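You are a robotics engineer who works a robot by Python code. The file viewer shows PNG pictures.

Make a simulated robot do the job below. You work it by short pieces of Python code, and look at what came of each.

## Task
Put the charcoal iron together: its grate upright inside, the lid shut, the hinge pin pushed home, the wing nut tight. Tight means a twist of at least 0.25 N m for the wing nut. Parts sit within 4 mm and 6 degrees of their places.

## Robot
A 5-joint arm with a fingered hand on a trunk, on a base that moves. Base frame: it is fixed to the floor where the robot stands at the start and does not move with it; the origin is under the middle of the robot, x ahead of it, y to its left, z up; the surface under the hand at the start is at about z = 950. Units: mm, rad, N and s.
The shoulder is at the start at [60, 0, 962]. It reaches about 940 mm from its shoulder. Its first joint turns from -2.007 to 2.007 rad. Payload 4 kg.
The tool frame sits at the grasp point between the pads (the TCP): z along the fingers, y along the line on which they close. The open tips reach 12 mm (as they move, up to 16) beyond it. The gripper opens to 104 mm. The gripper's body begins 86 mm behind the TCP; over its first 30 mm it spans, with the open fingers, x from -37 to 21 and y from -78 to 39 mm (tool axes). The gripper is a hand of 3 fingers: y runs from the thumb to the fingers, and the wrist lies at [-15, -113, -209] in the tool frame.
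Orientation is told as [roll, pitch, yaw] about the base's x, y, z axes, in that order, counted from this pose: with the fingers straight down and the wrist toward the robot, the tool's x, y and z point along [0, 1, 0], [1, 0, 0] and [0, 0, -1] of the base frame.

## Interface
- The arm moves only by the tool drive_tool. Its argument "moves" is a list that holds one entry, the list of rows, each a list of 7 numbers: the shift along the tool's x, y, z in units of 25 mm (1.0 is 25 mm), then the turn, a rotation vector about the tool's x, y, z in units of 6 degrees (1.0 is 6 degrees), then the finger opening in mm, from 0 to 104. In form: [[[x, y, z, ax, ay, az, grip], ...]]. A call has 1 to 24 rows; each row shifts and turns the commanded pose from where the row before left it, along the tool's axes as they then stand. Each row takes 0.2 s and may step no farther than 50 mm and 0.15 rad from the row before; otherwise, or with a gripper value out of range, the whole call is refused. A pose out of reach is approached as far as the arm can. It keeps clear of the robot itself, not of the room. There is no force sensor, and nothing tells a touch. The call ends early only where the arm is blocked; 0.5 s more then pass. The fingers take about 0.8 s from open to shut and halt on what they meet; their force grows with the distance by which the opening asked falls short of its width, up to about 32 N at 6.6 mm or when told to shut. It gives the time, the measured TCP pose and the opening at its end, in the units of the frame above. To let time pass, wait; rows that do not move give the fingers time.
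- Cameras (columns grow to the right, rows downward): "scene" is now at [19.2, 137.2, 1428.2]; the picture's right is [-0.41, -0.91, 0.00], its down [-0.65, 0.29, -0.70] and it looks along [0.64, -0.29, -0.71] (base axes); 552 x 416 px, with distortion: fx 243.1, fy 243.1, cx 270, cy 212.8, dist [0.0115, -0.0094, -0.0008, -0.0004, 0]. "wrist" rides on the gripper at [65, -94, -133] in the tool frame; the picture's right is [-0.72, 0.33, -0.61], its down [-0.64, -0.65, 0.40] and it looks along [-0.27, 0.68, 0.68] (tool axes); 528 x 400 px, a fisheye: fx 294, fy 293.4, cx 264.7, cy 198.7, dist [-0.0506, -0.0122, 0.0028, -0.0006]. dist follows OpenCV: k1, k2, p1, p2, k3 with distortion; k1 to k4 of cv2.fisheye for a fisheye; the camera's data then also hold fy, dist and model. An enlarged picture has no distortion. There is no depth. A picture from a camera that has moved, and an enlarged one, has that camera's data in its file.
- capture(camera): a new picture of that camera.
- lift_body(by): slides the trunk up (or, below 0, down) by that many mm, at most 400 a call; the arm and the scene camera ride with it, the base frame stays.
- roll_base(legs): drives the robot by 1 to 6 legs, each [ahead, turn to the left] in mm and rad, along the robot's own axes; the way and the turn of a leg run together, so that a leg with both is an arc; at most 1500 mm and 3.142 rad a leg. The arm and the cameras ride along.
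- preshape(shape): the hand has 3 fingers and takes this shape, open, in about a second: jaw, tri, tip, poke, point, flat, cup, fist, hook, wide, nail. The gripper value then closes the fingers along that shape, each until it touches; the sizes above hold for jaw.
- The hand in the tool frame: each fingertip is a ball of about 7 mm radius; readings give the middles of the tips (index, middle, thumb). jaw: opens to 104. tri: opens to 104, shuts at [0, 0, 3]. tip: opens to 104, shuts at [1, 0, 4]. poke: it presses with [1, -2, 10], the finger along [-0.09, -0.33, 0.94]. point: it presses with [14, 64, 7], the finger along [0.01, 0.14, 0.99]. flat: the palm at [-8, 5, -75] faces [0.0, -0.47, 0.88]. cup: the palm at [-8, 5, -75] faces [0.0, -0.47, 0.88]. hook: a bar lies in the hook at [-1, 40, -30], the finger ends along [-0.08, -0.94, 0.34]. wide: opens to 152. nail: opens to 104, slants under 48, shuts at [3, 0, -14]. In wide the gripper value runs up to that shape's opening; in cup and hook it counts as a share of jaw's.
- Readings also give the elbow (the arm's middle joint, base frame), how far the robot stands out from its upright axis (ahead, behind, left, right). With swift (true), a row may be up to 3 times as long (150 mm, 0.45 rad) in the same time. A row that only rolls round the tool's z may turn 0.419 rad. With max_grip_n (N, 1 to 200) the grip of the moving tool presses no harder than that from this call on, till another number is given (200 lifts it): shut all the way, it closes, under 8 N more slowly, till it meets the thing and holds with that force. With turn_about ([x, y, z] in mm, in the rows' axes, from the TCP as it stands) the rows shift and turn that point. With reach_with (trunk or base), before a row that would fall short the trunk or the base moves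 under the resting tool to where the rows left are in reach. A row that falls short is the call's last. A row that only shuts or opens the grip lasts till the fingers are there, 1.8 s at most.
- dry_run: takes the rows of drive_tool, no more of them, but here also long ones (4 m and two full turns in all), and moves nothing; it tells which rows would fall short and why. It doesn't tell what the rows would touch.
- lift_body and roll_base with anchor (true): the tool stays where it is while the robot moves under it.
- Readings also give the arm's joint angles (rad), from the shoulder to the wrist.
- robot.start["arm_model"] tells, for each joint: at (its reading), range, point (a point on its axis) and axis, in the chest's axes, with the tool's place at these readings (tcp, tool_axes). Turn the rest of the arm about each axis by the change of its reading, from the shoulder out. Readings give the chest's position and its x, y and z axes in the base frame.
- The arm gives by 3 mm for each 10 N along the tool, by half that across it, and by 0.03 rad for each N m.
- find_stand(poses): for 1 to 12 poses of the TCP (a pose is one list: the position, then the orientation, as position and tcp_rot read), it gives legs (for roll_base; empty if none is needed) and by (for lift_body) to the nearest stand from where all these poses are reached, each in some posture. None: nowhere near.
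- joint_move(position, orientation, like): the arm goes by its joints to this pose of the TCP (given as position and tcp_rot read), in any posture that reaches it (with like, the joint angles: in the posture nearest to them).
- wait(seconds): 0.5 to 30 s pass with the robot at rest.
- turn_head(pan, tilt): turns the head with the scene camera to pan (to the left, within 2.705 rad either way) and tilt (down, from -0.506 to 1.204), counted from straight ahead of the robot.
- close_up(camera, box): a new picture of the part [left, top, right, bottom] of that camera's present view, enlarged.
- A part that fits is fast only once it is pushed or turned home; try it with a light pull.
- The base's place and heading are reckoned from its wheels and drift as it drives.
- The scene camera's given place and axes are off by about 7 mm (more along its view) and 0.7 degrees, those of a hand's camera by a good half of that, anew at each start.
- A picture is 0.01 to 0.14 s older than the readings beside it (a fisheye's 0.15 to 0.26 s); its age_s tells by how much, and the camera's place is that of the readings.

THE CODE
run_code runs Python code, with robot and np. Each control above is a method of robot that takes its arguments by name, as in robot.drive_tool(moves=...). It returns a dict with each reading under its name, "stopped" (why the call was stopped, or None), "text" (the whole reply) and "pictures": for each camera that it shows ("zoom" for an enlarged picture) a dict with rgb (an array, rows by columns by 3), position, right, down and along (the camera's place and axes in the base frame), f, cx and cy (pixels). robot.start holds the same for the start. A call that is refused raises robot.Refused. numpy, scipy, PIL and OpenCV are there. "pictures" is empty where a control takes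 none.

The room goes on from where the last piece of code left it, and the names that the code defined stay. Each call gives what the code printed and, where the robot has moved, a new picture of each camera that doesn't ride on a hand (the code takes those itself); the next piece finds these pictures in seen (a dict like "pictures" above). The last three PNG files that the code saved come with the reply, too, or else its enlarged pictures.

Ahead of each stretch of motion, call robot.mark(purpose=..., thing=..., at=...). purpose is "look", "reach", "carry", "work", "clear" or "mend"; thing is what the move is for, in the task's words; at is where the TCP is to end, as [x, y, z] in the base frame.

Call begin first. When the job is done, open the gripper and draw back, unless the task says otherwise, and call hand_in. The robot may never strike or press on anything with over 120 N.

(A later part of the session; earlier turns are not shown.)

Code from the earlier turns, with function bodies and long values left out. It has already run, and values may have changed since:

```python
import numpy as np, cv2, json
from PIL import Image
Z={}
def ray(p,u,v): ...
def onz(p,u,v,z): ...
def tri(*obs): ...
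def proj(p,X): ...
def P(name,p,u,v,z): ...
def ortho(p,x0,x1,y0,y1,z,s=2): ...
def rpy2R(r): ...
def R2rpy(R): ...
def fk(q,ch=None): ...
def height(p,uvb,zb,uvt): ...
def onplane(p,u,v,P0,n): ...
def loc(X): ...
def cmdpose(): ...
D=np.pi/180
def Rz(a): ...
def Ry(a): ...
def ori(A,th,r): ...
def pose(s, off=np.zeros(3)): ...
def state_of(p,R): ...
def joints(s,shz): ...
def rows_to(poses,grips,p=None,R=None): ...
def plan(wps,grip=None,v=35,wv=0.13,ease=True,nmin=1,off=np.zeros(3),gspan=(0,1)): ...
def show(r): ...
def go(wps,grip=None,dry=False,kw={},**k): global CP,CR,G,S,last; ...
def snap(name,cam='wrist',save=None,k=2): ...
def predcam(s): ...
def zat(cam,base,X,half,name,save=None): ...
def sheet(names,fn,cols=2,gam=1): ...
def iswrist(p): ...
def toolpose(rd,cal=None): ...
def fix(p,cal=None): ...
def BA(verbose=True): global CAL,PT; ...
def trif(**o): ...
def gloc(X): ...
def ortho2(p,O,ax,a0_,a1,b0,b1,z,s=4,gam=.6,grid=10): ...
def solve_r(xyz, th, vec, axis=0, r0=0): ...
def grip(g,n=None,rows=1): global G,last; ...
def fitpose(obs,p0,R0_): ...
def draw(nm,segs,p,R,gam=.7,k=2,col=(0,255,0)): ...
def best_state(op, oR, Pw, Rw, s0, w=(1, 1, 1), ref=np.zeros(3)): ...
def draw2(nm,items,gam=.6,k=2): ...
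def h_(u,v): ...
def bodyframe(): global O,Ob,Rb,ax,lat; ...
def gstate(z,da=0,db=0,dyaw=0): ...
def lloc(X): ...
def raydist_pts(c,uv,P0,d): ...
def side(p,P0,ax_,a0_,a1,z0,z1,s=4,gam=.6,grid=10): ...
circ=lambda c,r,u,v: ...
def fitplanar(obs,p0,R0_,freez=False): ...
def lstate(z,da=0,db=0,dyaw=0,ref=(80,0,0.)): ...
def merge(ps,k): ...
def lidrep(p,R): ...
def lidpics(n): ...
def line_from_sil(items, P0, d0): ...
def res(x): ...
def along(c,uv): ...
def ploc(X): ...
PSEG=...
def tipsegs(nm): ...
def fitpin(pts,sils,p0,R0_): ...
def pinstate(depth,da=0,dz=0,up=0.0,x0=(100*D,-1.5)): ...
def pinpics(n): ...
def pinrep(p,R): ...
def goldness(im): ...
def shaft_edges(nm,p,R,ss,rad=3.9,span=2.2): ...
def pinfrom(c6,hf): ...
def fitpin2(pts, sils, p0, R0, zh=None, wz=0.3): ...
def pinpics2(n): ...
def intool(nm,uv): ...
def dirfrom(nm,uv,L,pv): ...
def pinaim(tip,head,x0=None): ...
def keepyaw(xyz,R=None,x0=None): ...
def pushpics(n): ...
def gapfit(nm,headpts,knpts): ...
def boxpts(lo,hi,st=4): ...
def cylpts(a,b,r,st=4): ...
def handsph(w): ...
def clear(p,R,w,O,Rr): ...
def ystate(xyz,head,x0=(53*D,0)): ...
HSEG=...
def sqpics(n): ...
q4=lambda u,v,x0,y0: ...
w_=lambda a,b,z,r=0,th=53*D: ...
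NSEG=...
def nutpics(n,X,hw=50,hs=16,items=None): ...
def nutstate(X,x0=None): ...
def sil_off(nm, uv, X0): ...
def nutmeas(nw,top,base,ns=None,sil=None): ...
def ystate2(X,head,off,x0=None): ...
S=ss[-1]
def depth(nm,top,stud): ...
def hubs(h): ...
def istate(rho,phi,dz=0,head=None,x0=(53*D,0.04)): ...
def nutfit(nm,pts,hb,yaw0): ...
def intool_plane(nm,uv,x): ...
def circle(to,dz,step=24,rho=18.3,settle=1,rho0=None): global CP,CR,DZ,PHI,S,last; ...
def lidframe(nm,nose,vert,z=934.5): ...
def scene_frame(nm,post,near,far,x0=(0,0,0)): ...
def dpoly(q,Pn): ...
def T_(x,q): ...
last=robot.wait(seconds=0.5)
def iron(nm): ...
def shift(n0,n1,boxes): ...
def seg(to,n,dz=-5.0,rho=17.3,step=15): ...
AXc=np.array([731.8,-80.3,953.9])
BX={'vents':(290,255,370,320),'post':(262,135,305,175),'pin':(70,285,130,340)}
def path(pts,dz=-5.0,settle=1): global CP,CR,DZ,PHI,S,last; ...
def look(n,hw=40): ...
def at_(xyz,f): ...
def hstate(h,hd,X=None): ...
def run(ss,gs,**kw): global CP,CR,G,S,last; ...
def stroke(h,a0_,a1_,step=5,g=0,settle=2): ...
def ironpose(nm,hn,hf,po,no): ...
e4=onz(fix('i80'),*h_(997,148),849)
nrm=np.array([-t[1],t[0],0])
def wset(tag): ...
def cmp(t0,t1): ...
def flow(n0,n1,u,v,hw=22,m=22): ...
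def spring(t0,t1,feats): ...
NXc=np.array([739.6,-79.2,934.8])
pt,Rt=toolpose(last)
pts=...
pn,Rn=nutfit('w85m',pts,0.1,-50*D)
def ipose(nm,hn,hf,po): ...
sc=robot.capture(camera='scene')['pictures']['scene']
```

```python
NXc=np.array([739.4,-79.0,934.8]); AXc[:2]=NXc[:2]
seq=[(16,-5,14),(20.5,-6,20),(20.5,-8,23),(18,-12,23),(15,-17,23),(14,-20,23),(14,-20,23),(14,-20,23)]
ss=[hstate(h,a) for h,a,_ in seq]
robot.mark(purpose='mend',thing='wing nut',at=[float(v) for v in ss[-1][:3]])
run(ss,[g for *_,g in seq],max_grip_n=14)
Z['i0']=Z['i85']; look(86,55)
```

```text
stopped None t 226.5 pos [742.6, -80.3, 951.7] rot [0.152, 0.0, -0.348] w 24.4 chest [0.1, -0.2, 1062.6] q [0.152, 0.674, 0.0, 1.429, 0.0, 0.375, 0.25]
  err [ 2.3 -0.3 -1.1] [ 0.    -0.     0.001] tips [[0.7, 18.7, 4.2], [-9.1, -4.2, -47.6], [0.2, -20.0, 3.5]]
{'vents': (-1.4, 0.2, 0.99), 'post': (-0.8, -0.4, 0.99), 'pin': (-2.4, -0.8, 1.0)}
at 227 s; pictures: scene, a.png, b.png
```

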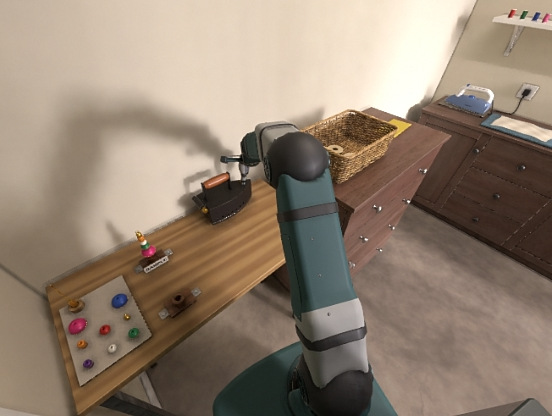

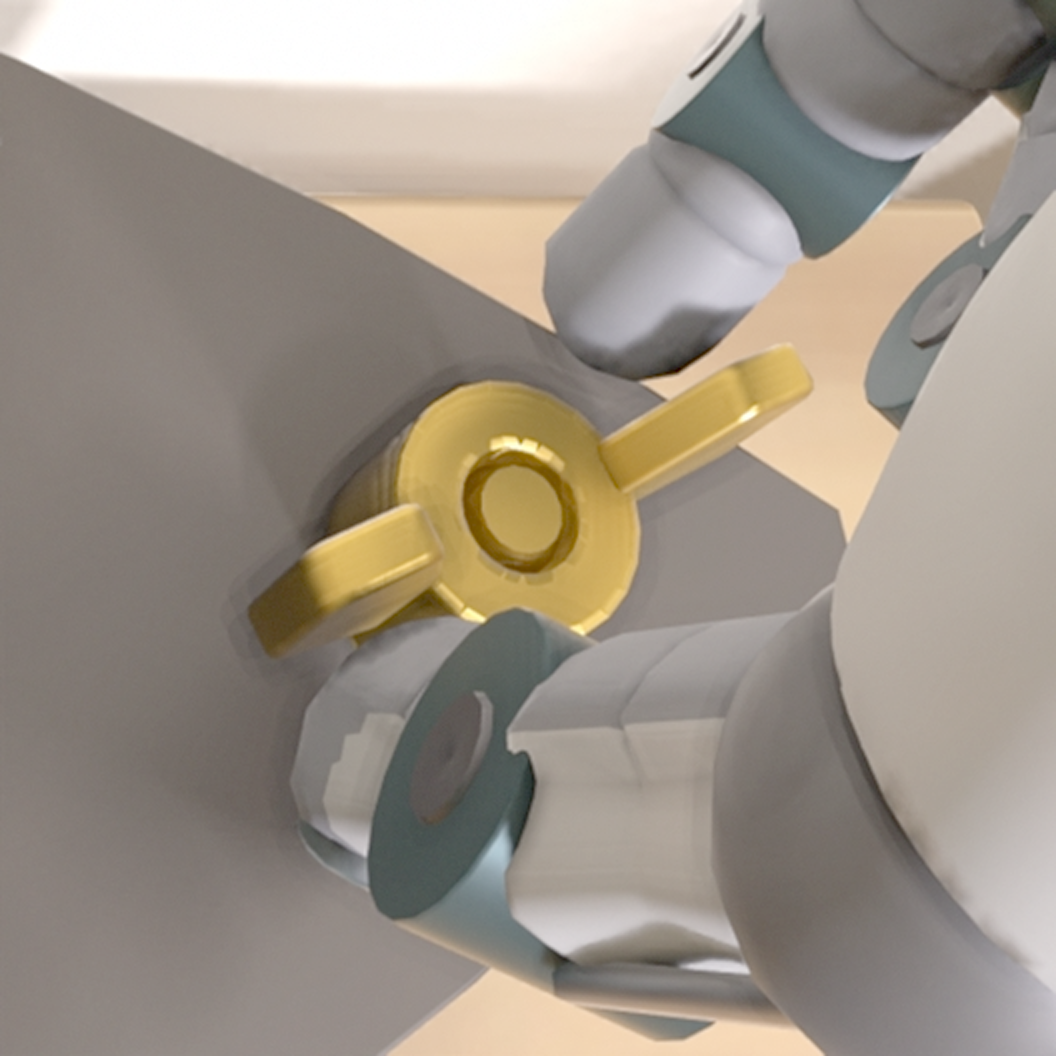

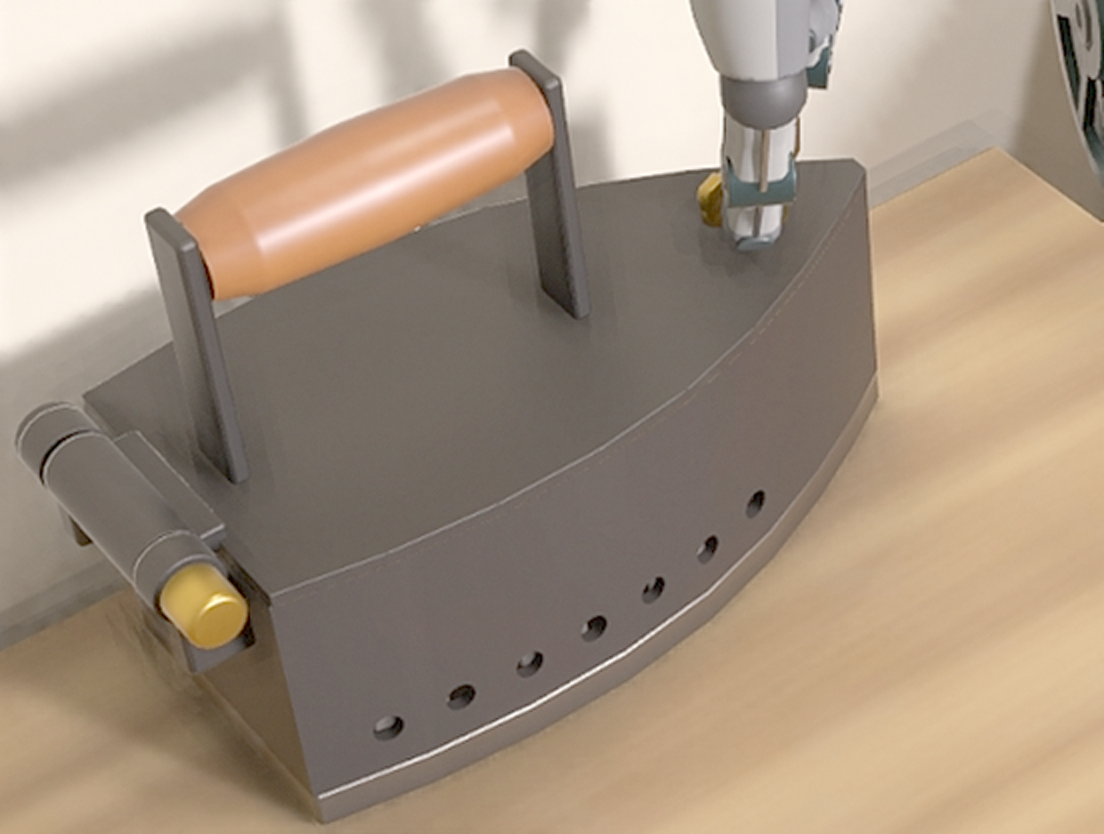

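```python
pts=[((0,0,12.4),(520,511)),((20,0,22),(802,366)),((13.3,0,22.6),(742,385)),((8.6,0,12.5),(618,470)),((-13.3,0,22.6),(430,527)),((-20,0,22),(317,580)),((-19.9,0,10.3),(260,633))]
pn,Rn=nutfit('w86m',pts,0.1,-55*D)
print(pn,np.degrees(np.arctan2(Rn[1,0],Rn[0,0])))
pt,Rt=toolpose(last); print('nut pinch pt in tool',Rt.T@(pn+[0,0,14]-pt), np.degrees(np.arctan2(Rt[1,1],Rt[0,1])))
for t in (0,2): print(Rn.T@(pt+Rt@np.array(last['fingertips'][t])-pn))
Image.fromarray(draw2('w86m',[(NSEG,pn,Rn,(0,255,0)),tipsegs('w86m')],gam=.5)).save('a.png')
```

```text
res mm [-0.2  0.1  0.4 -0.3  0.   0.3 -0.2 -0.1 -0.2  0.2  0.8 -0.4 -0.4  0.2] x [ 7.183 -0.821 -0.006  0.   ]
[739.183 -77.621 934.6  ] -55.33493182331496
nut pinch pt in tool [ 0.868 -4.125  3.269] -19.938931270552654
[18.621 13.2   13.054]
[-12.578  -9.705  13.671]
at 227 s; pictures: a.png
```

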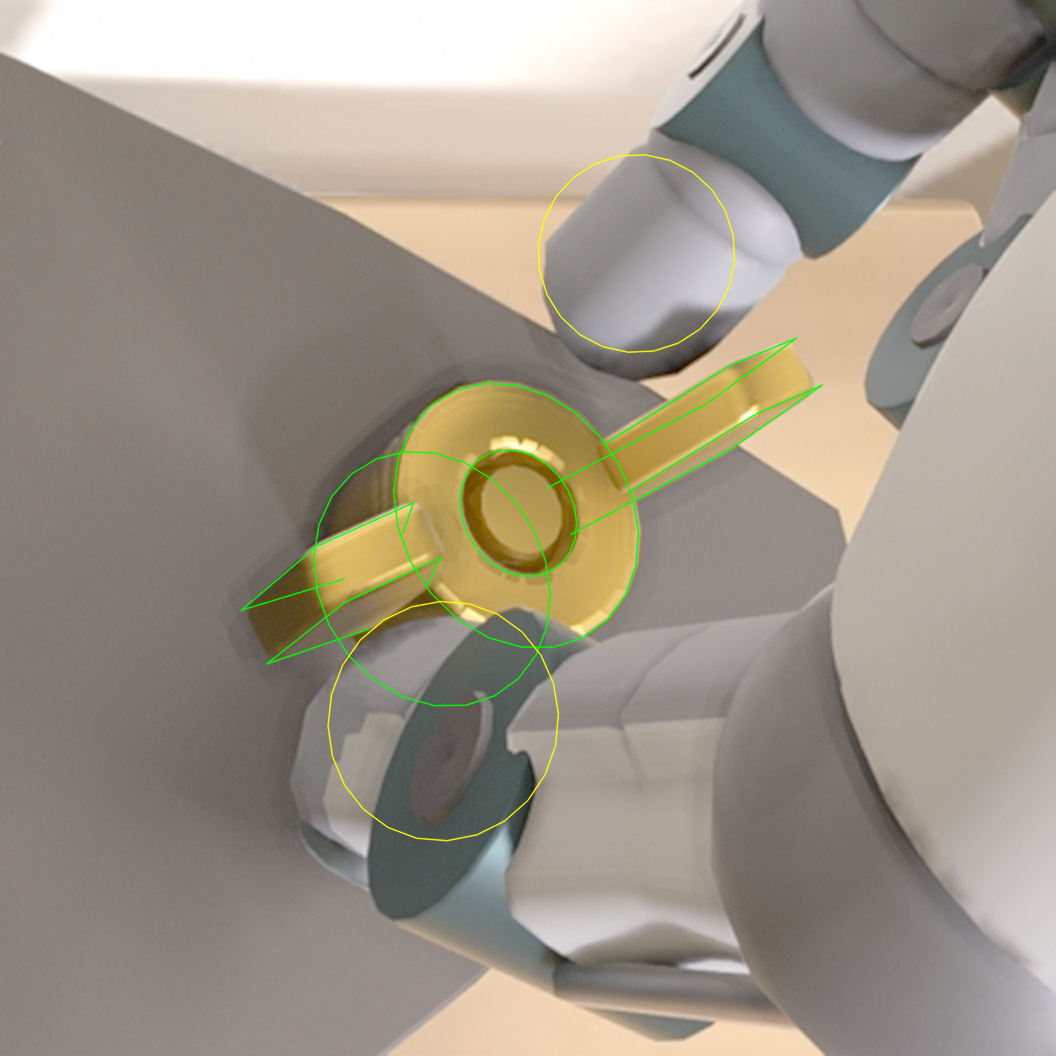

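```python
NXc=np.array([738.8,-78.4,934.8]); Z['i0']=Z['i86']
stroke(14,-20,-40,step=4,g=23)
look(87,55)
```

```text
8
stopped None t 228.6 pos [737.1, -79.7, 954.1] rot [0.455, 0.0, -0.692] w 23.8 chest [-0.0, -0.3, 1062.6] q [0.166, 0.613, 0.0, 1.607, 0.0, 0.15, 0.679]
  err [-1.5  0.8  1.7] [-0.002  0.002  0.006] tips [[0.7, 18.7, 4.2], [-9.1, -4.2, -47.6], [-1.6, -20.6, 3.1]]
{'vents': (-2.6, 2.4, 0.91), 'post': (-0.6, 1.8, 0.98), 'pin': (-7.2, -1.8, 0.99)}
at 230 s; pictures: scene, a.png, b.png
```

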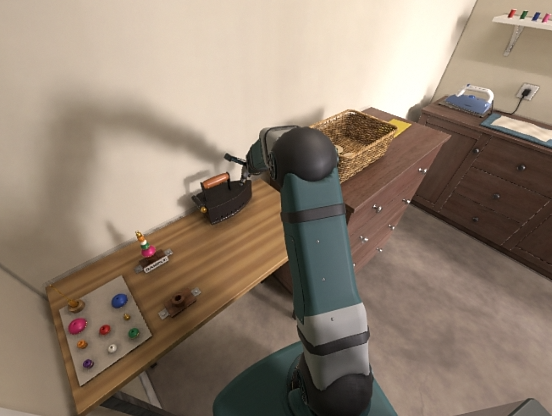

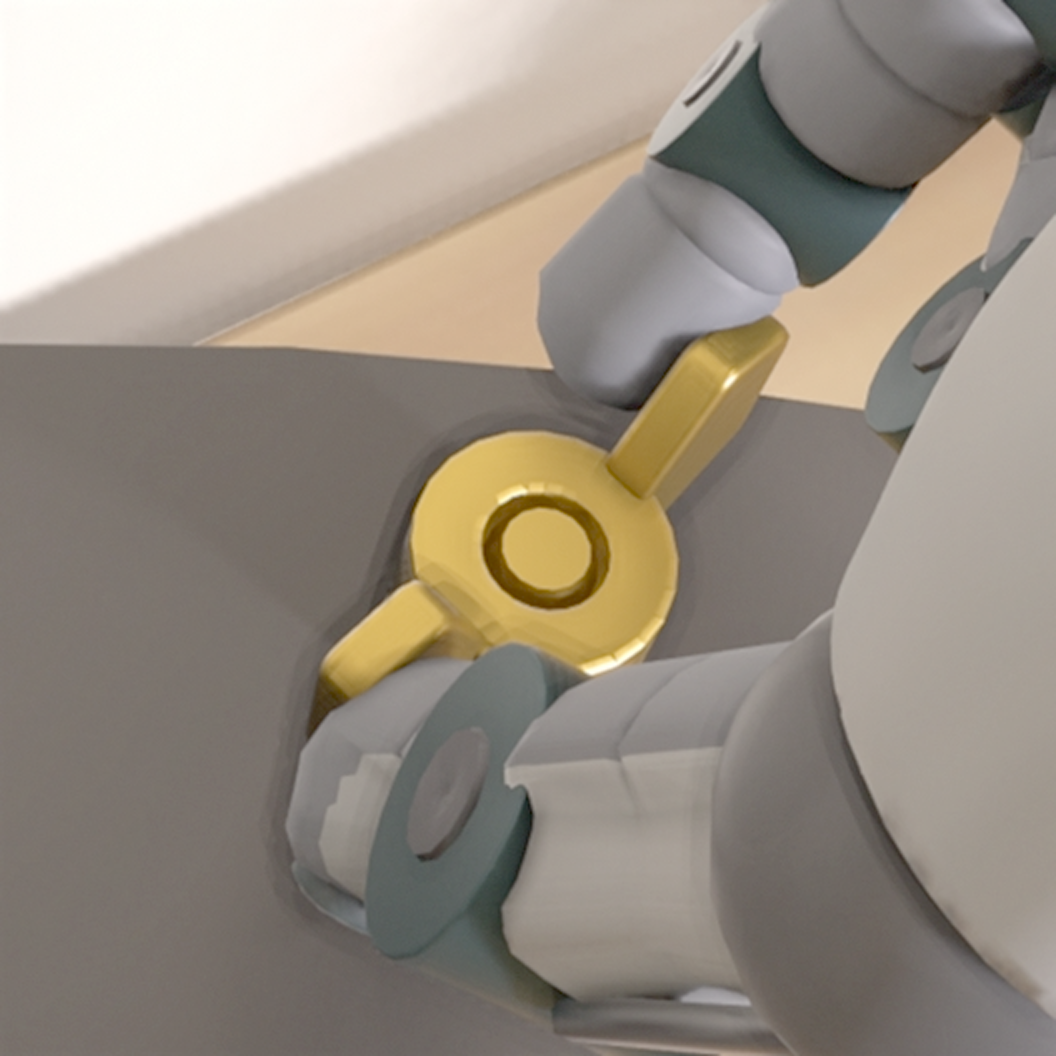

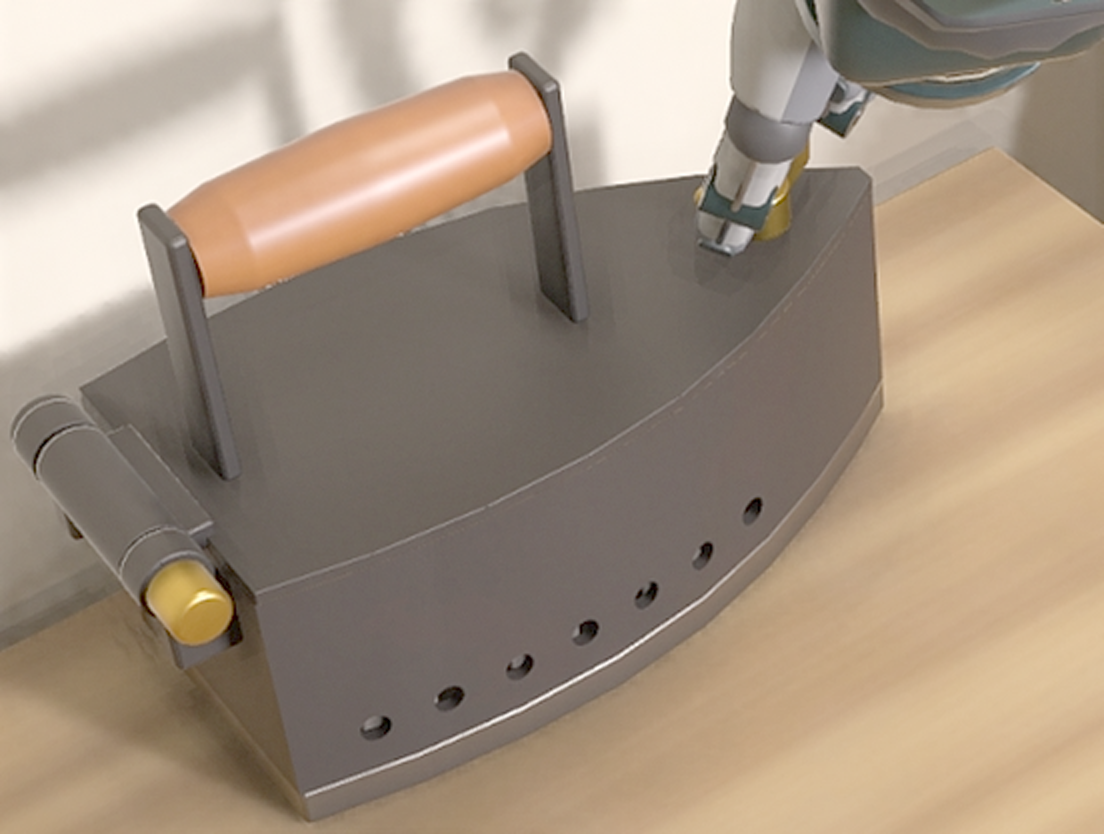

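```python
pts=[((0,0,12.4),(546,550)),((20,0,22),(776,327)),((13.3,0,22.6),(716,356)),((8.6,0,12.5),(627,482)),((-13.3,0,22.6),(430,603)),((-20,0,22),(337,680))]
pn,Rn=nutfit('w87m',pts,0.1,-58*D)
print(pn,np.degrees(np.arctan2(Rn[1,0],Rn[0,0])))
pt,Rt=toolpose(last); print('nut pinch pt in tool',Rt.T@(pn+[0,0,14]-pt), np.degrees(np.arctan2(Rt[1,1],Rt[0,1])))
ipose('i86',(272,595),(83,395),(580,317)); ipose('i87',(257,593),(79,388),(578,321))
iron('i87b'); print(shift('i87','i87b',BX))
Image.fromarray(draw2('w87m',[(NSEG,pn,Rn,(0,255,0)),tipsegs('w87m')],gam=.5)).save('a.png')
b=snap('w87b'); zat('wrist',b,np.r_[AXc[:2],945],55,'w87k'); Image.fromarray(draw2('w87k',[],gam=.5)).save('b.png'); Image.fromarray(draw2('i87b',[],gam=.5)).save('c.png')
```

```text
res mm [-0.2  0.4  0.1 -0.9 -0.1  0.4  0.3 -0.  -0.3  0.   0.2 -0.2] x [ 4.15  -1.946 -0.083  0.   ]
[736.15  -78.746 934.6  ] -62.74642074850091
nut pinch pt in tool [-2.302 -1.34   4.997] -39.64867942305297
i86 heel [691.4  88.9] post [716.1 -22.7] head -77.52 far corner to edge 18.9
i87 heel [694.   90.2] post [714.7 -22.2] head -79.55 far corner to edge 15.9
{'vents': (-0.6, -0.4, 1.0), 'post': (-0.8, -0.2, 0.99), 'pin': (-1.4, -0.6, 1.0)}
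at 230 s; pictures: a.png, b.png, c.png
```

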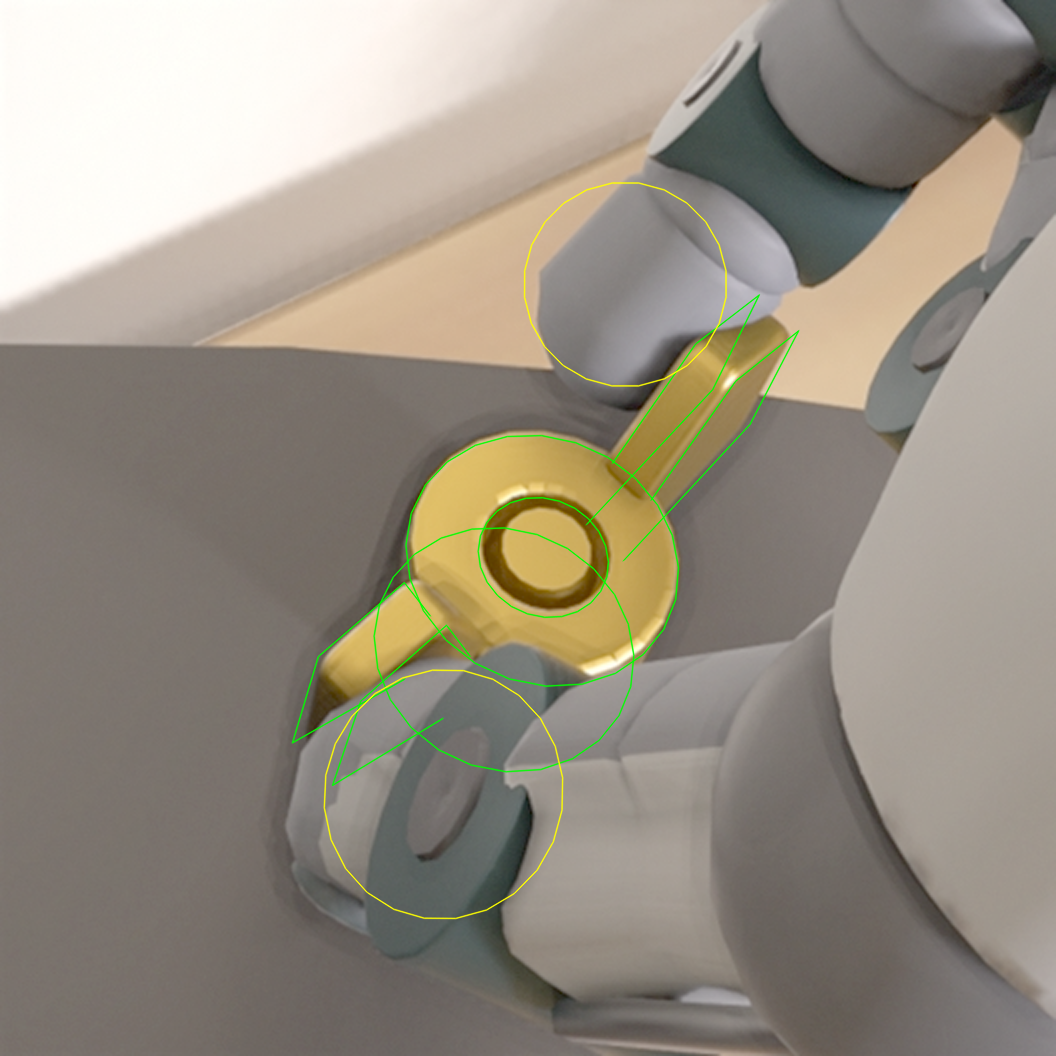

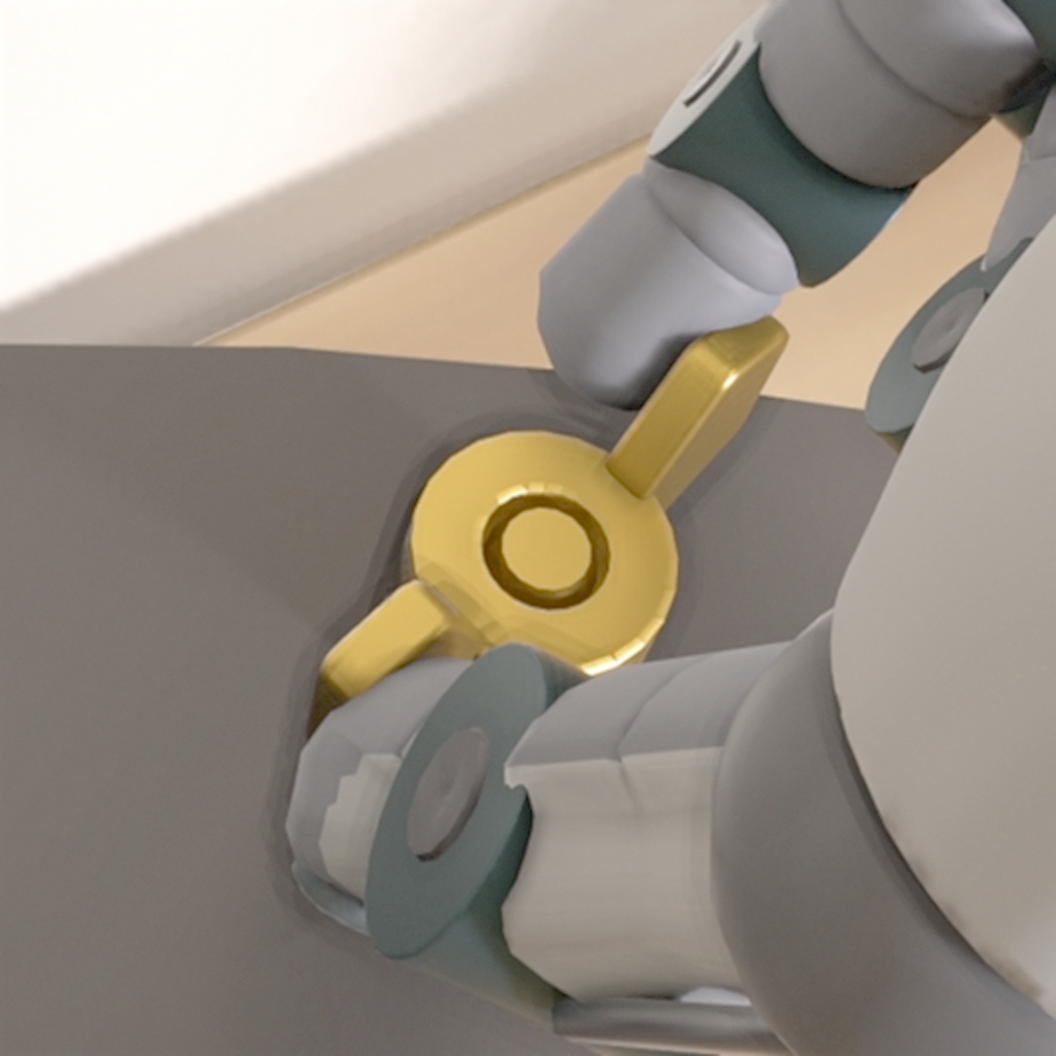

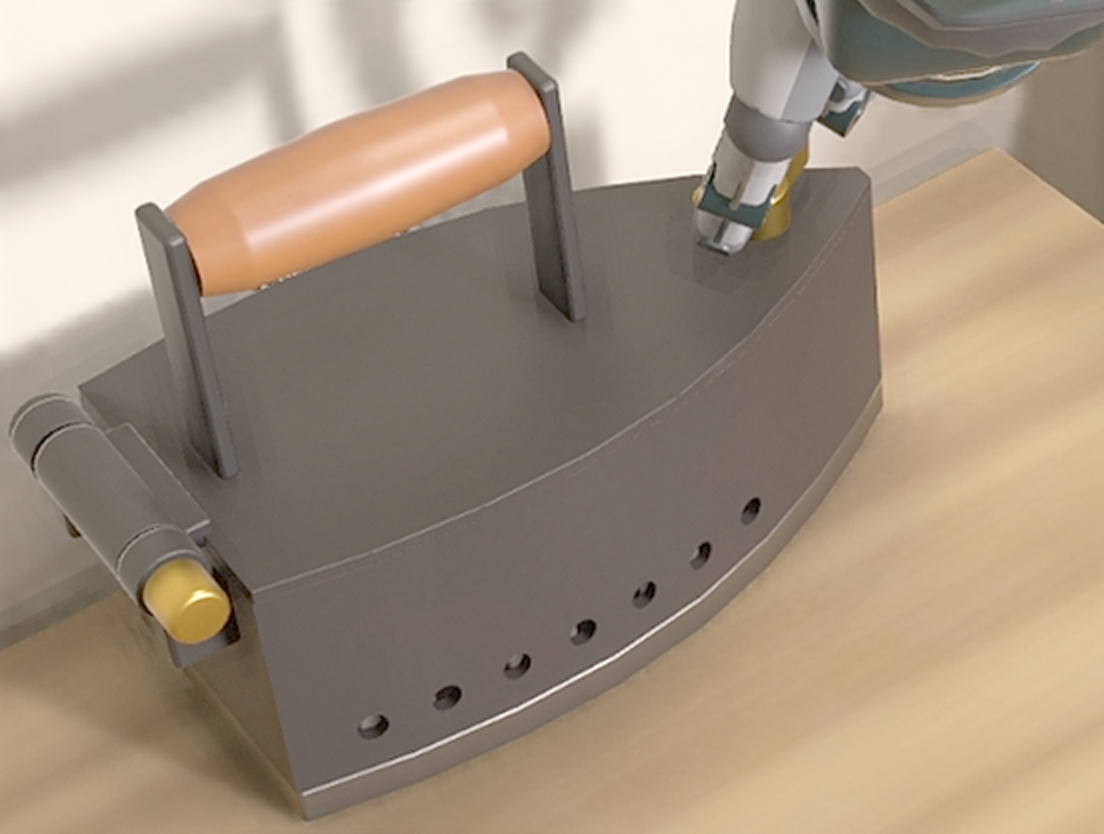

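```python
Z['i0']=Z['i87b']
stroke(13.5,-40,-55,step=4,g=19.5)
look(88,55)
```

```text
8
stopped None t 231.6 pos [736.5, -78.5, 952.8] rot [0.853, -0.005, -0.958] w 18.8 chest [-1.9, 0.1, 1063.0] q [0.173, 0.595, 0.0, 1.833, 0.0, -0.307, 1.084]
  err [-0.5  2.6  1.9] [-0.003 -0.004  0.002] tips [[1.8, 13.8, 3.0], [-8.0, -3.6, -55.6], [-5.4, -16.1, 1.7]]
{'vents': (-1.4, 0.4, 0.85), 'post': (0.2, 0.4, 0.98), 'pin': (-7.6, -4.8, 0.99)}
at 233 s; pictures: scene, a.png, b.png
```

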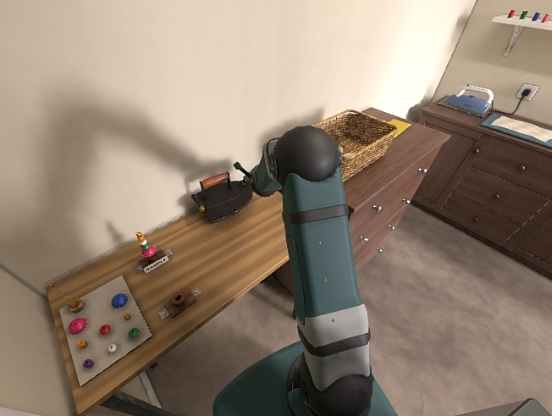

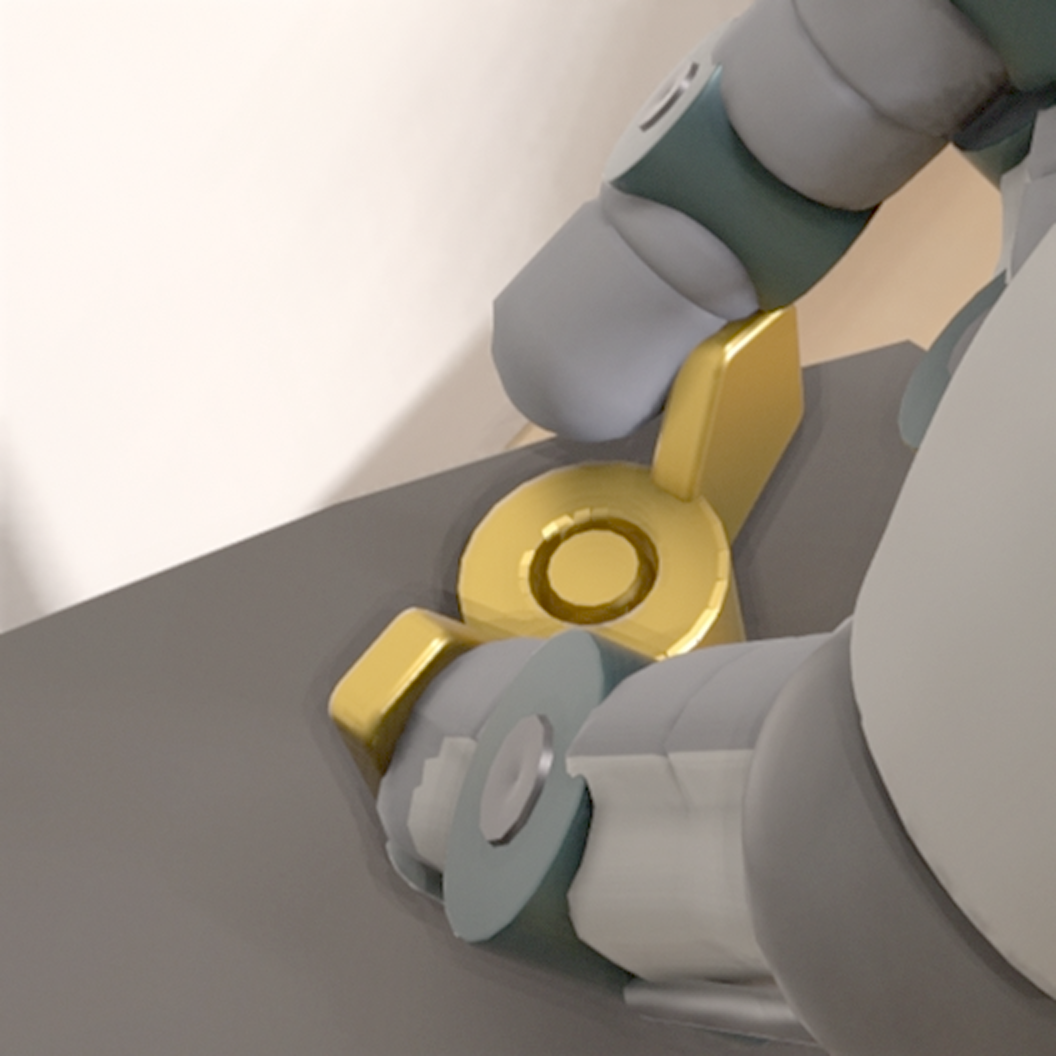

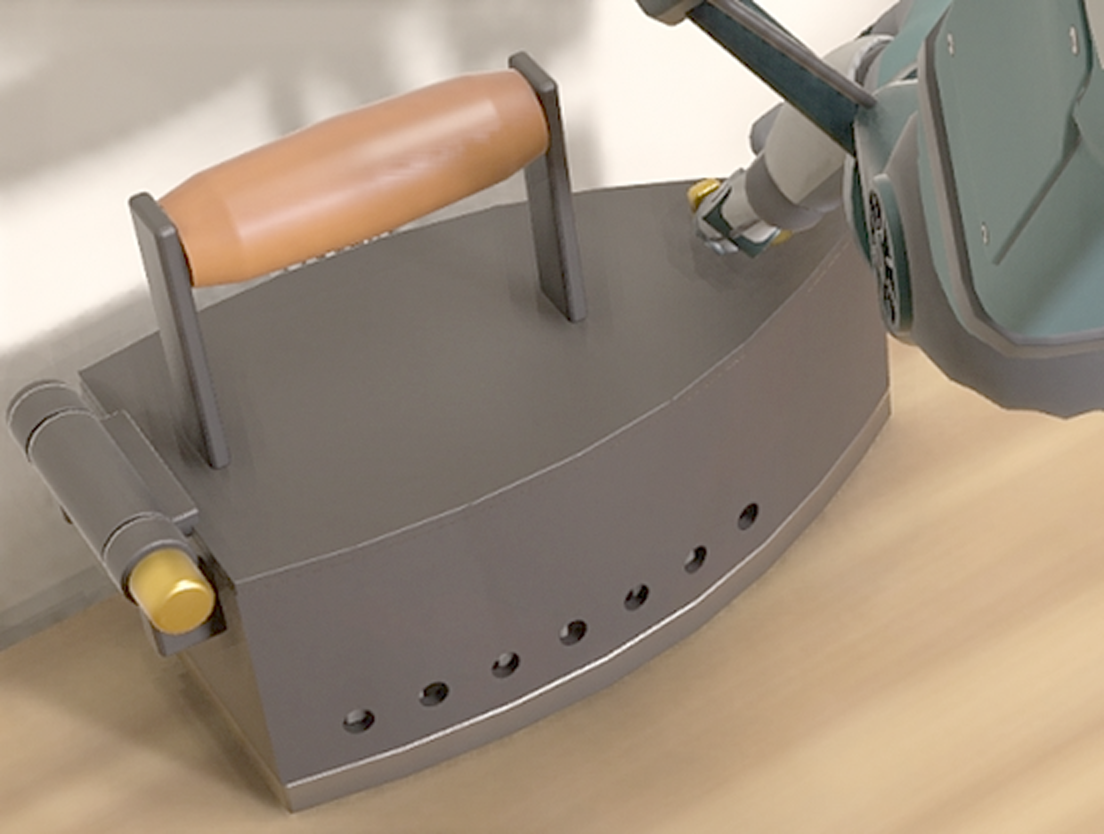

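```python
b=snap('w88b'); zat('wrist',b,np.r_[AXc[:2],945],55,'w88k'); iron('i88b'); print(shift('i88','i88b',BX))
pts=[((0,0,12.4),(594,570)),((20,-1.8,22),(788,308)),((13.3,-1.8,22.6),(727,352)),((8.6,0,12.5),(672,490)),((-13.3,0,22.6),(428,622)),((-20,0,22),(348,716))]
pn,Rn=nutfit('w88m',pts,0.1,-68*D)
print(pn,np.degrees(np.arctan2(Rn[1,0],Rn[0,0])))
pt,Rt=toolpose(last); print('nut pinch pt in tool',Rt.T@(pn+[0,0,14]-pt), np.degrees(np.arctan2(Rt[1,1],Rt[0,1])))
ipose('i88',(237,581),(78,373),(578,322))
Image.fromarray(draw2('w88m',[(NSEG,pn,Rn,(0,255,0)),tipsegs('w88m')],gam=.5)).save('a.png')
Image.fromarray(draw2('w88k',[],gam=.5)).save('b.png'); Image.fromarray(draw2('i88b',[],gam=.5)).save('c.png')
```

```text
{'vents': (-2.6, -1.0, 0.93), 'post': (-1.2, -1.6, 0.99), 'pin': (-5.4, -4.4, 1.0)}
res mm [-0.   0.5  0.1 -0.9 -0.1  0.1  0.4 -0.2 -0.3  0.3 -0.1 -0.1] x [-0.374 -3.114 -0.141  0.   ]
[731.626 -79.914 934.6  ] -76.06468216400624
nut pinch pt in tool [-6.315 -1.668 -0.859] -54.88935677353286
i88 heel [699.9  91.9] post [714.4 -21.7] head -82.71 far corner to edge 10.4
at 235 s; pictures: a.png, b.png, c.png
```

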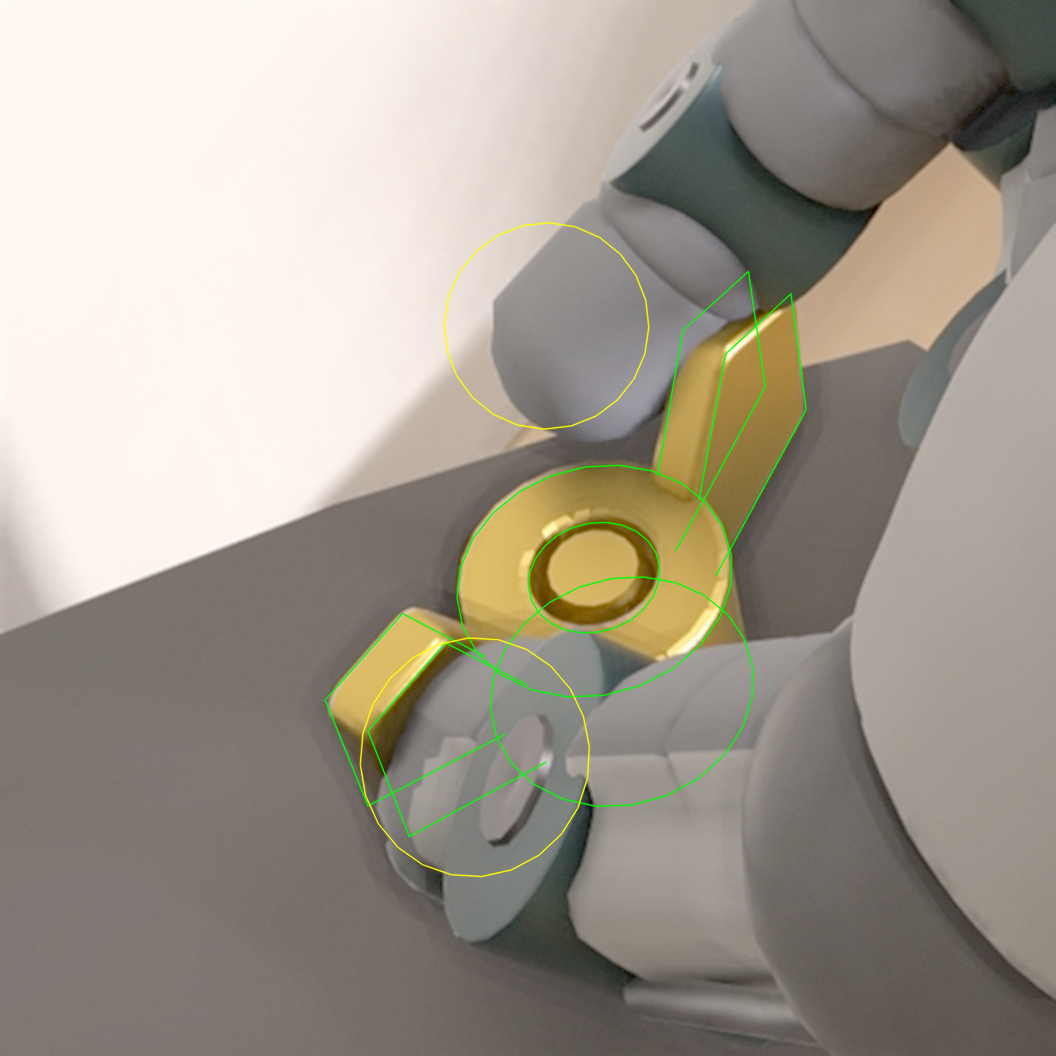

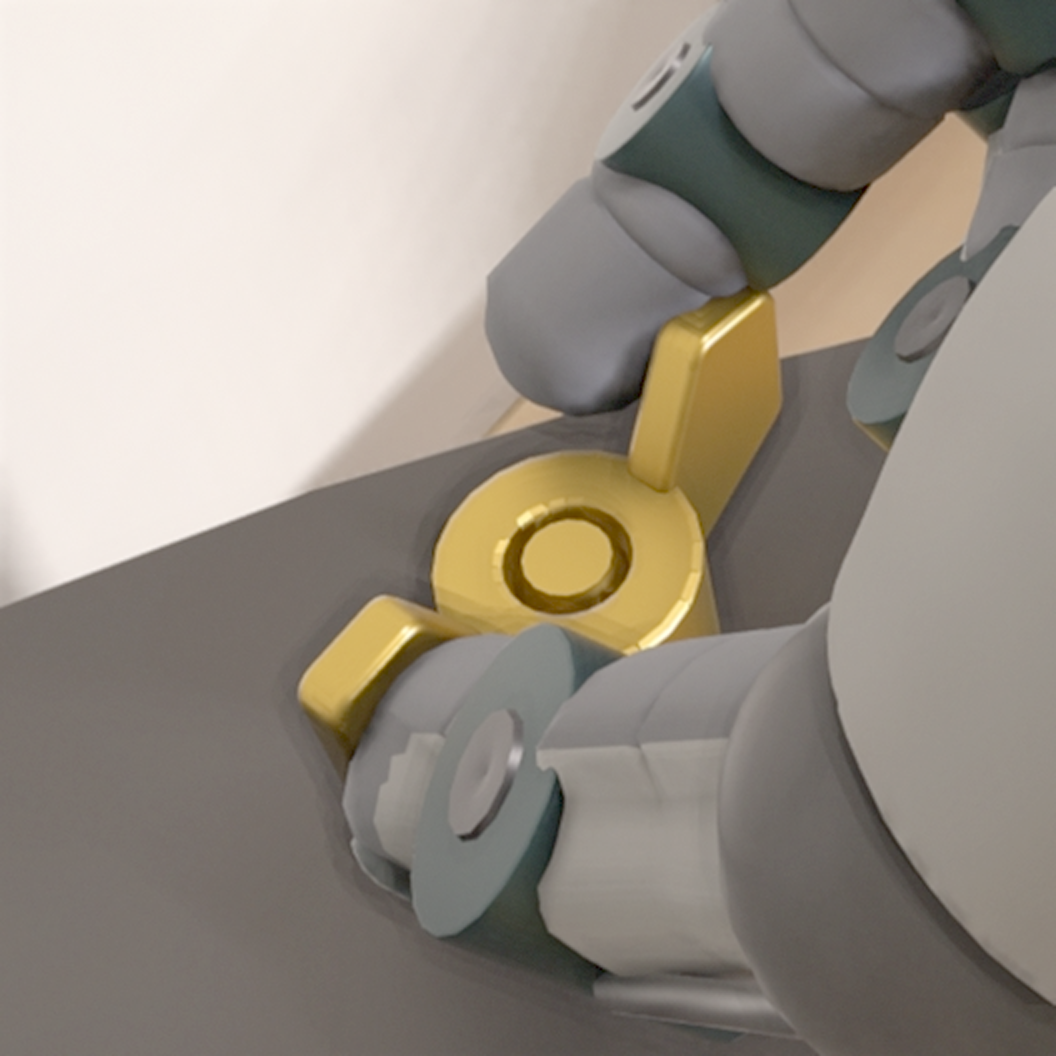

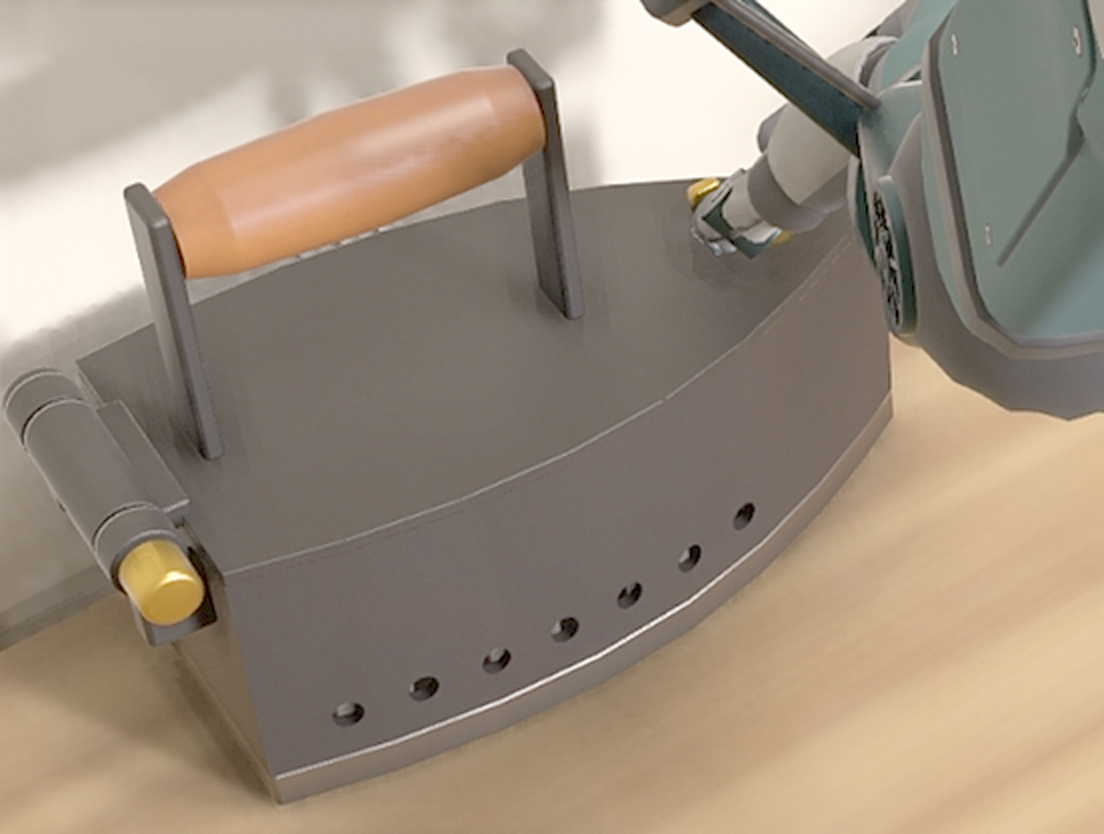

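```python
print([(k,Z[k]['rd']['time']) for k in Z if 'rd' in Z[k] and 95<Z[k]['rd']['time']<140])
print(S, last['joint angles'])
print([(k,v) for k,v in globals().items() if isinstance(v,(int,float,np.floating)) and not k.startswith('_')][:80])
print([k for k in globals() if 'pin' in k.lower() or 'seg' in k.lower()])
```

```text
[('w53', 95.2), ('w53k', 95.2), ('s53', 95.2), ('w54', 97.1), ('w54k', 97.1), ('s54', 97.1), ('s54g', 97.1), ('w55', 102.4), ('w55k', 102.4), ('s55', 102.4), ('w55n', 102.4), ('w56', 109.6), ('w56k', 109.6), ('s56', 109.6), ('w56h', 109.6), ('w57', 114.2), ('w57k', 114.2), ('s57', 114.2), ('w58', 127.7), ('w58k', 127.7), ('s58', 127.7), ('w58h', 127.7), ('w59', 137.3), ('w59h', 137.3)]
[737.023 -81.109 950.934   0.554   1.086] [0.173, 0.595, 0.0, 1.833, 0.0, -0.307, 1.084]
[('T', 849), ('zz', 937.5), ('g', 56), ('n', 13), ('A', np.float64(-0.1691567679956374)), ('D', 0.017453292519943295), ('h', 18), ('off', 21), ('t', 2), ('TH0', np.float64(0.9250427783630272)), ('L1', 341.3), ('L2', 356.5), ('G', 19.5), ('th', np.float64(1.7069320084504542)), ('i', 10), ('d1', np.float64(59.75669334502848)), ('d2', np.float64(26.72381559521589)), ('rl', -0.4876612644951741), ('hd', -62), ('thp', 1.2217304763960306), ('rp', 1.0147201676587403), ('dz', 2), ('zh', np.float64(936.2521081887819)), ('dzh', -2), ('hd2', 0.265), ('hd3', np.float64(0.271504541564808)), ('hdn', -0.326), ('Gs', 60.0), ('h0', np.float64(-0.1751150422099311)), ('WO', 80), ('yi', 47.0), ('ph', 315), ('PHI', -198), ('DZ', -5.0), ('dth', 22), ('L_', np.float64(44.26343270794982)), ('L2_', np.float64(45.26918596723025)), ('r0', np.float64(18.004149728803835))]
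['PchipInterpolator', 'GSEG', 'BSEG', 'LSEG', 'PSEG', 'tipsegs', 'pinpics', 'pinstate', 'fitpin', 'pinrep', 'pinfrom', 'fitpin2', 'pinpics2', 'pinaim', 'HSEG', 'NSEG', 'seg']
at 235 s; pictures: none, as the robot has not moved
```

```python
print([ (np.array(s,float).min(0).round(1),np.array(s,float).max(0).round(1)) for s in PSEG])
print([ (np.array(s,float).min(0).round(1),np.array(s,float).max(0).round(1)) for s in HSEG])
ims=[cv2.resize(draw2(k,[],gam=.6),(700,700)) for k in ('w58h','w59h')]
Image.fromarray(np.hstack(ims)).save('a.png')
Image.fromarray(draw2('w58',[],gam=.6)).save('b.png')
```

```text
[(array([0., 0., 0.]), array([80.,  0.,  0.])), (array([66.3, -8. , -8. ]), array([66.3,  8. ,  8. ])), (array([80., -8., -8.]), array([80.,  8.,  8.])), (array([ 6., -4., -4.]), array([6., 4., 4.]))]
[(array([-21.3, -47.9,  -8. ]), array([ -5.3, -47.9,   8. ])), (array([-23. , -34.4,  -9.7]), array([ -3.6, -34.4,   9.7])), (array([-23. , -23.3,  -9.7]), array([ -3.6, -23.3,   9.7])), (array([-23. ,  23.3,  -9.7]), array([-3.6, 23.3,  9.7])), (array([-23. ,  34.4,  -9.7]), array([-3.6, 34.4,  9.7])), (array([-21.3,  38. ,  -8. ]), array([-5.3, 38. ,  8. ])), (array([171.,  -4.,   0.]), array([179.,   4.,   0.])), (array([171. ,  -4. ,  11.3]), array([179. ,   4. ,  11.3]))]
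at 235 s; pictures: a.png, b.png
```

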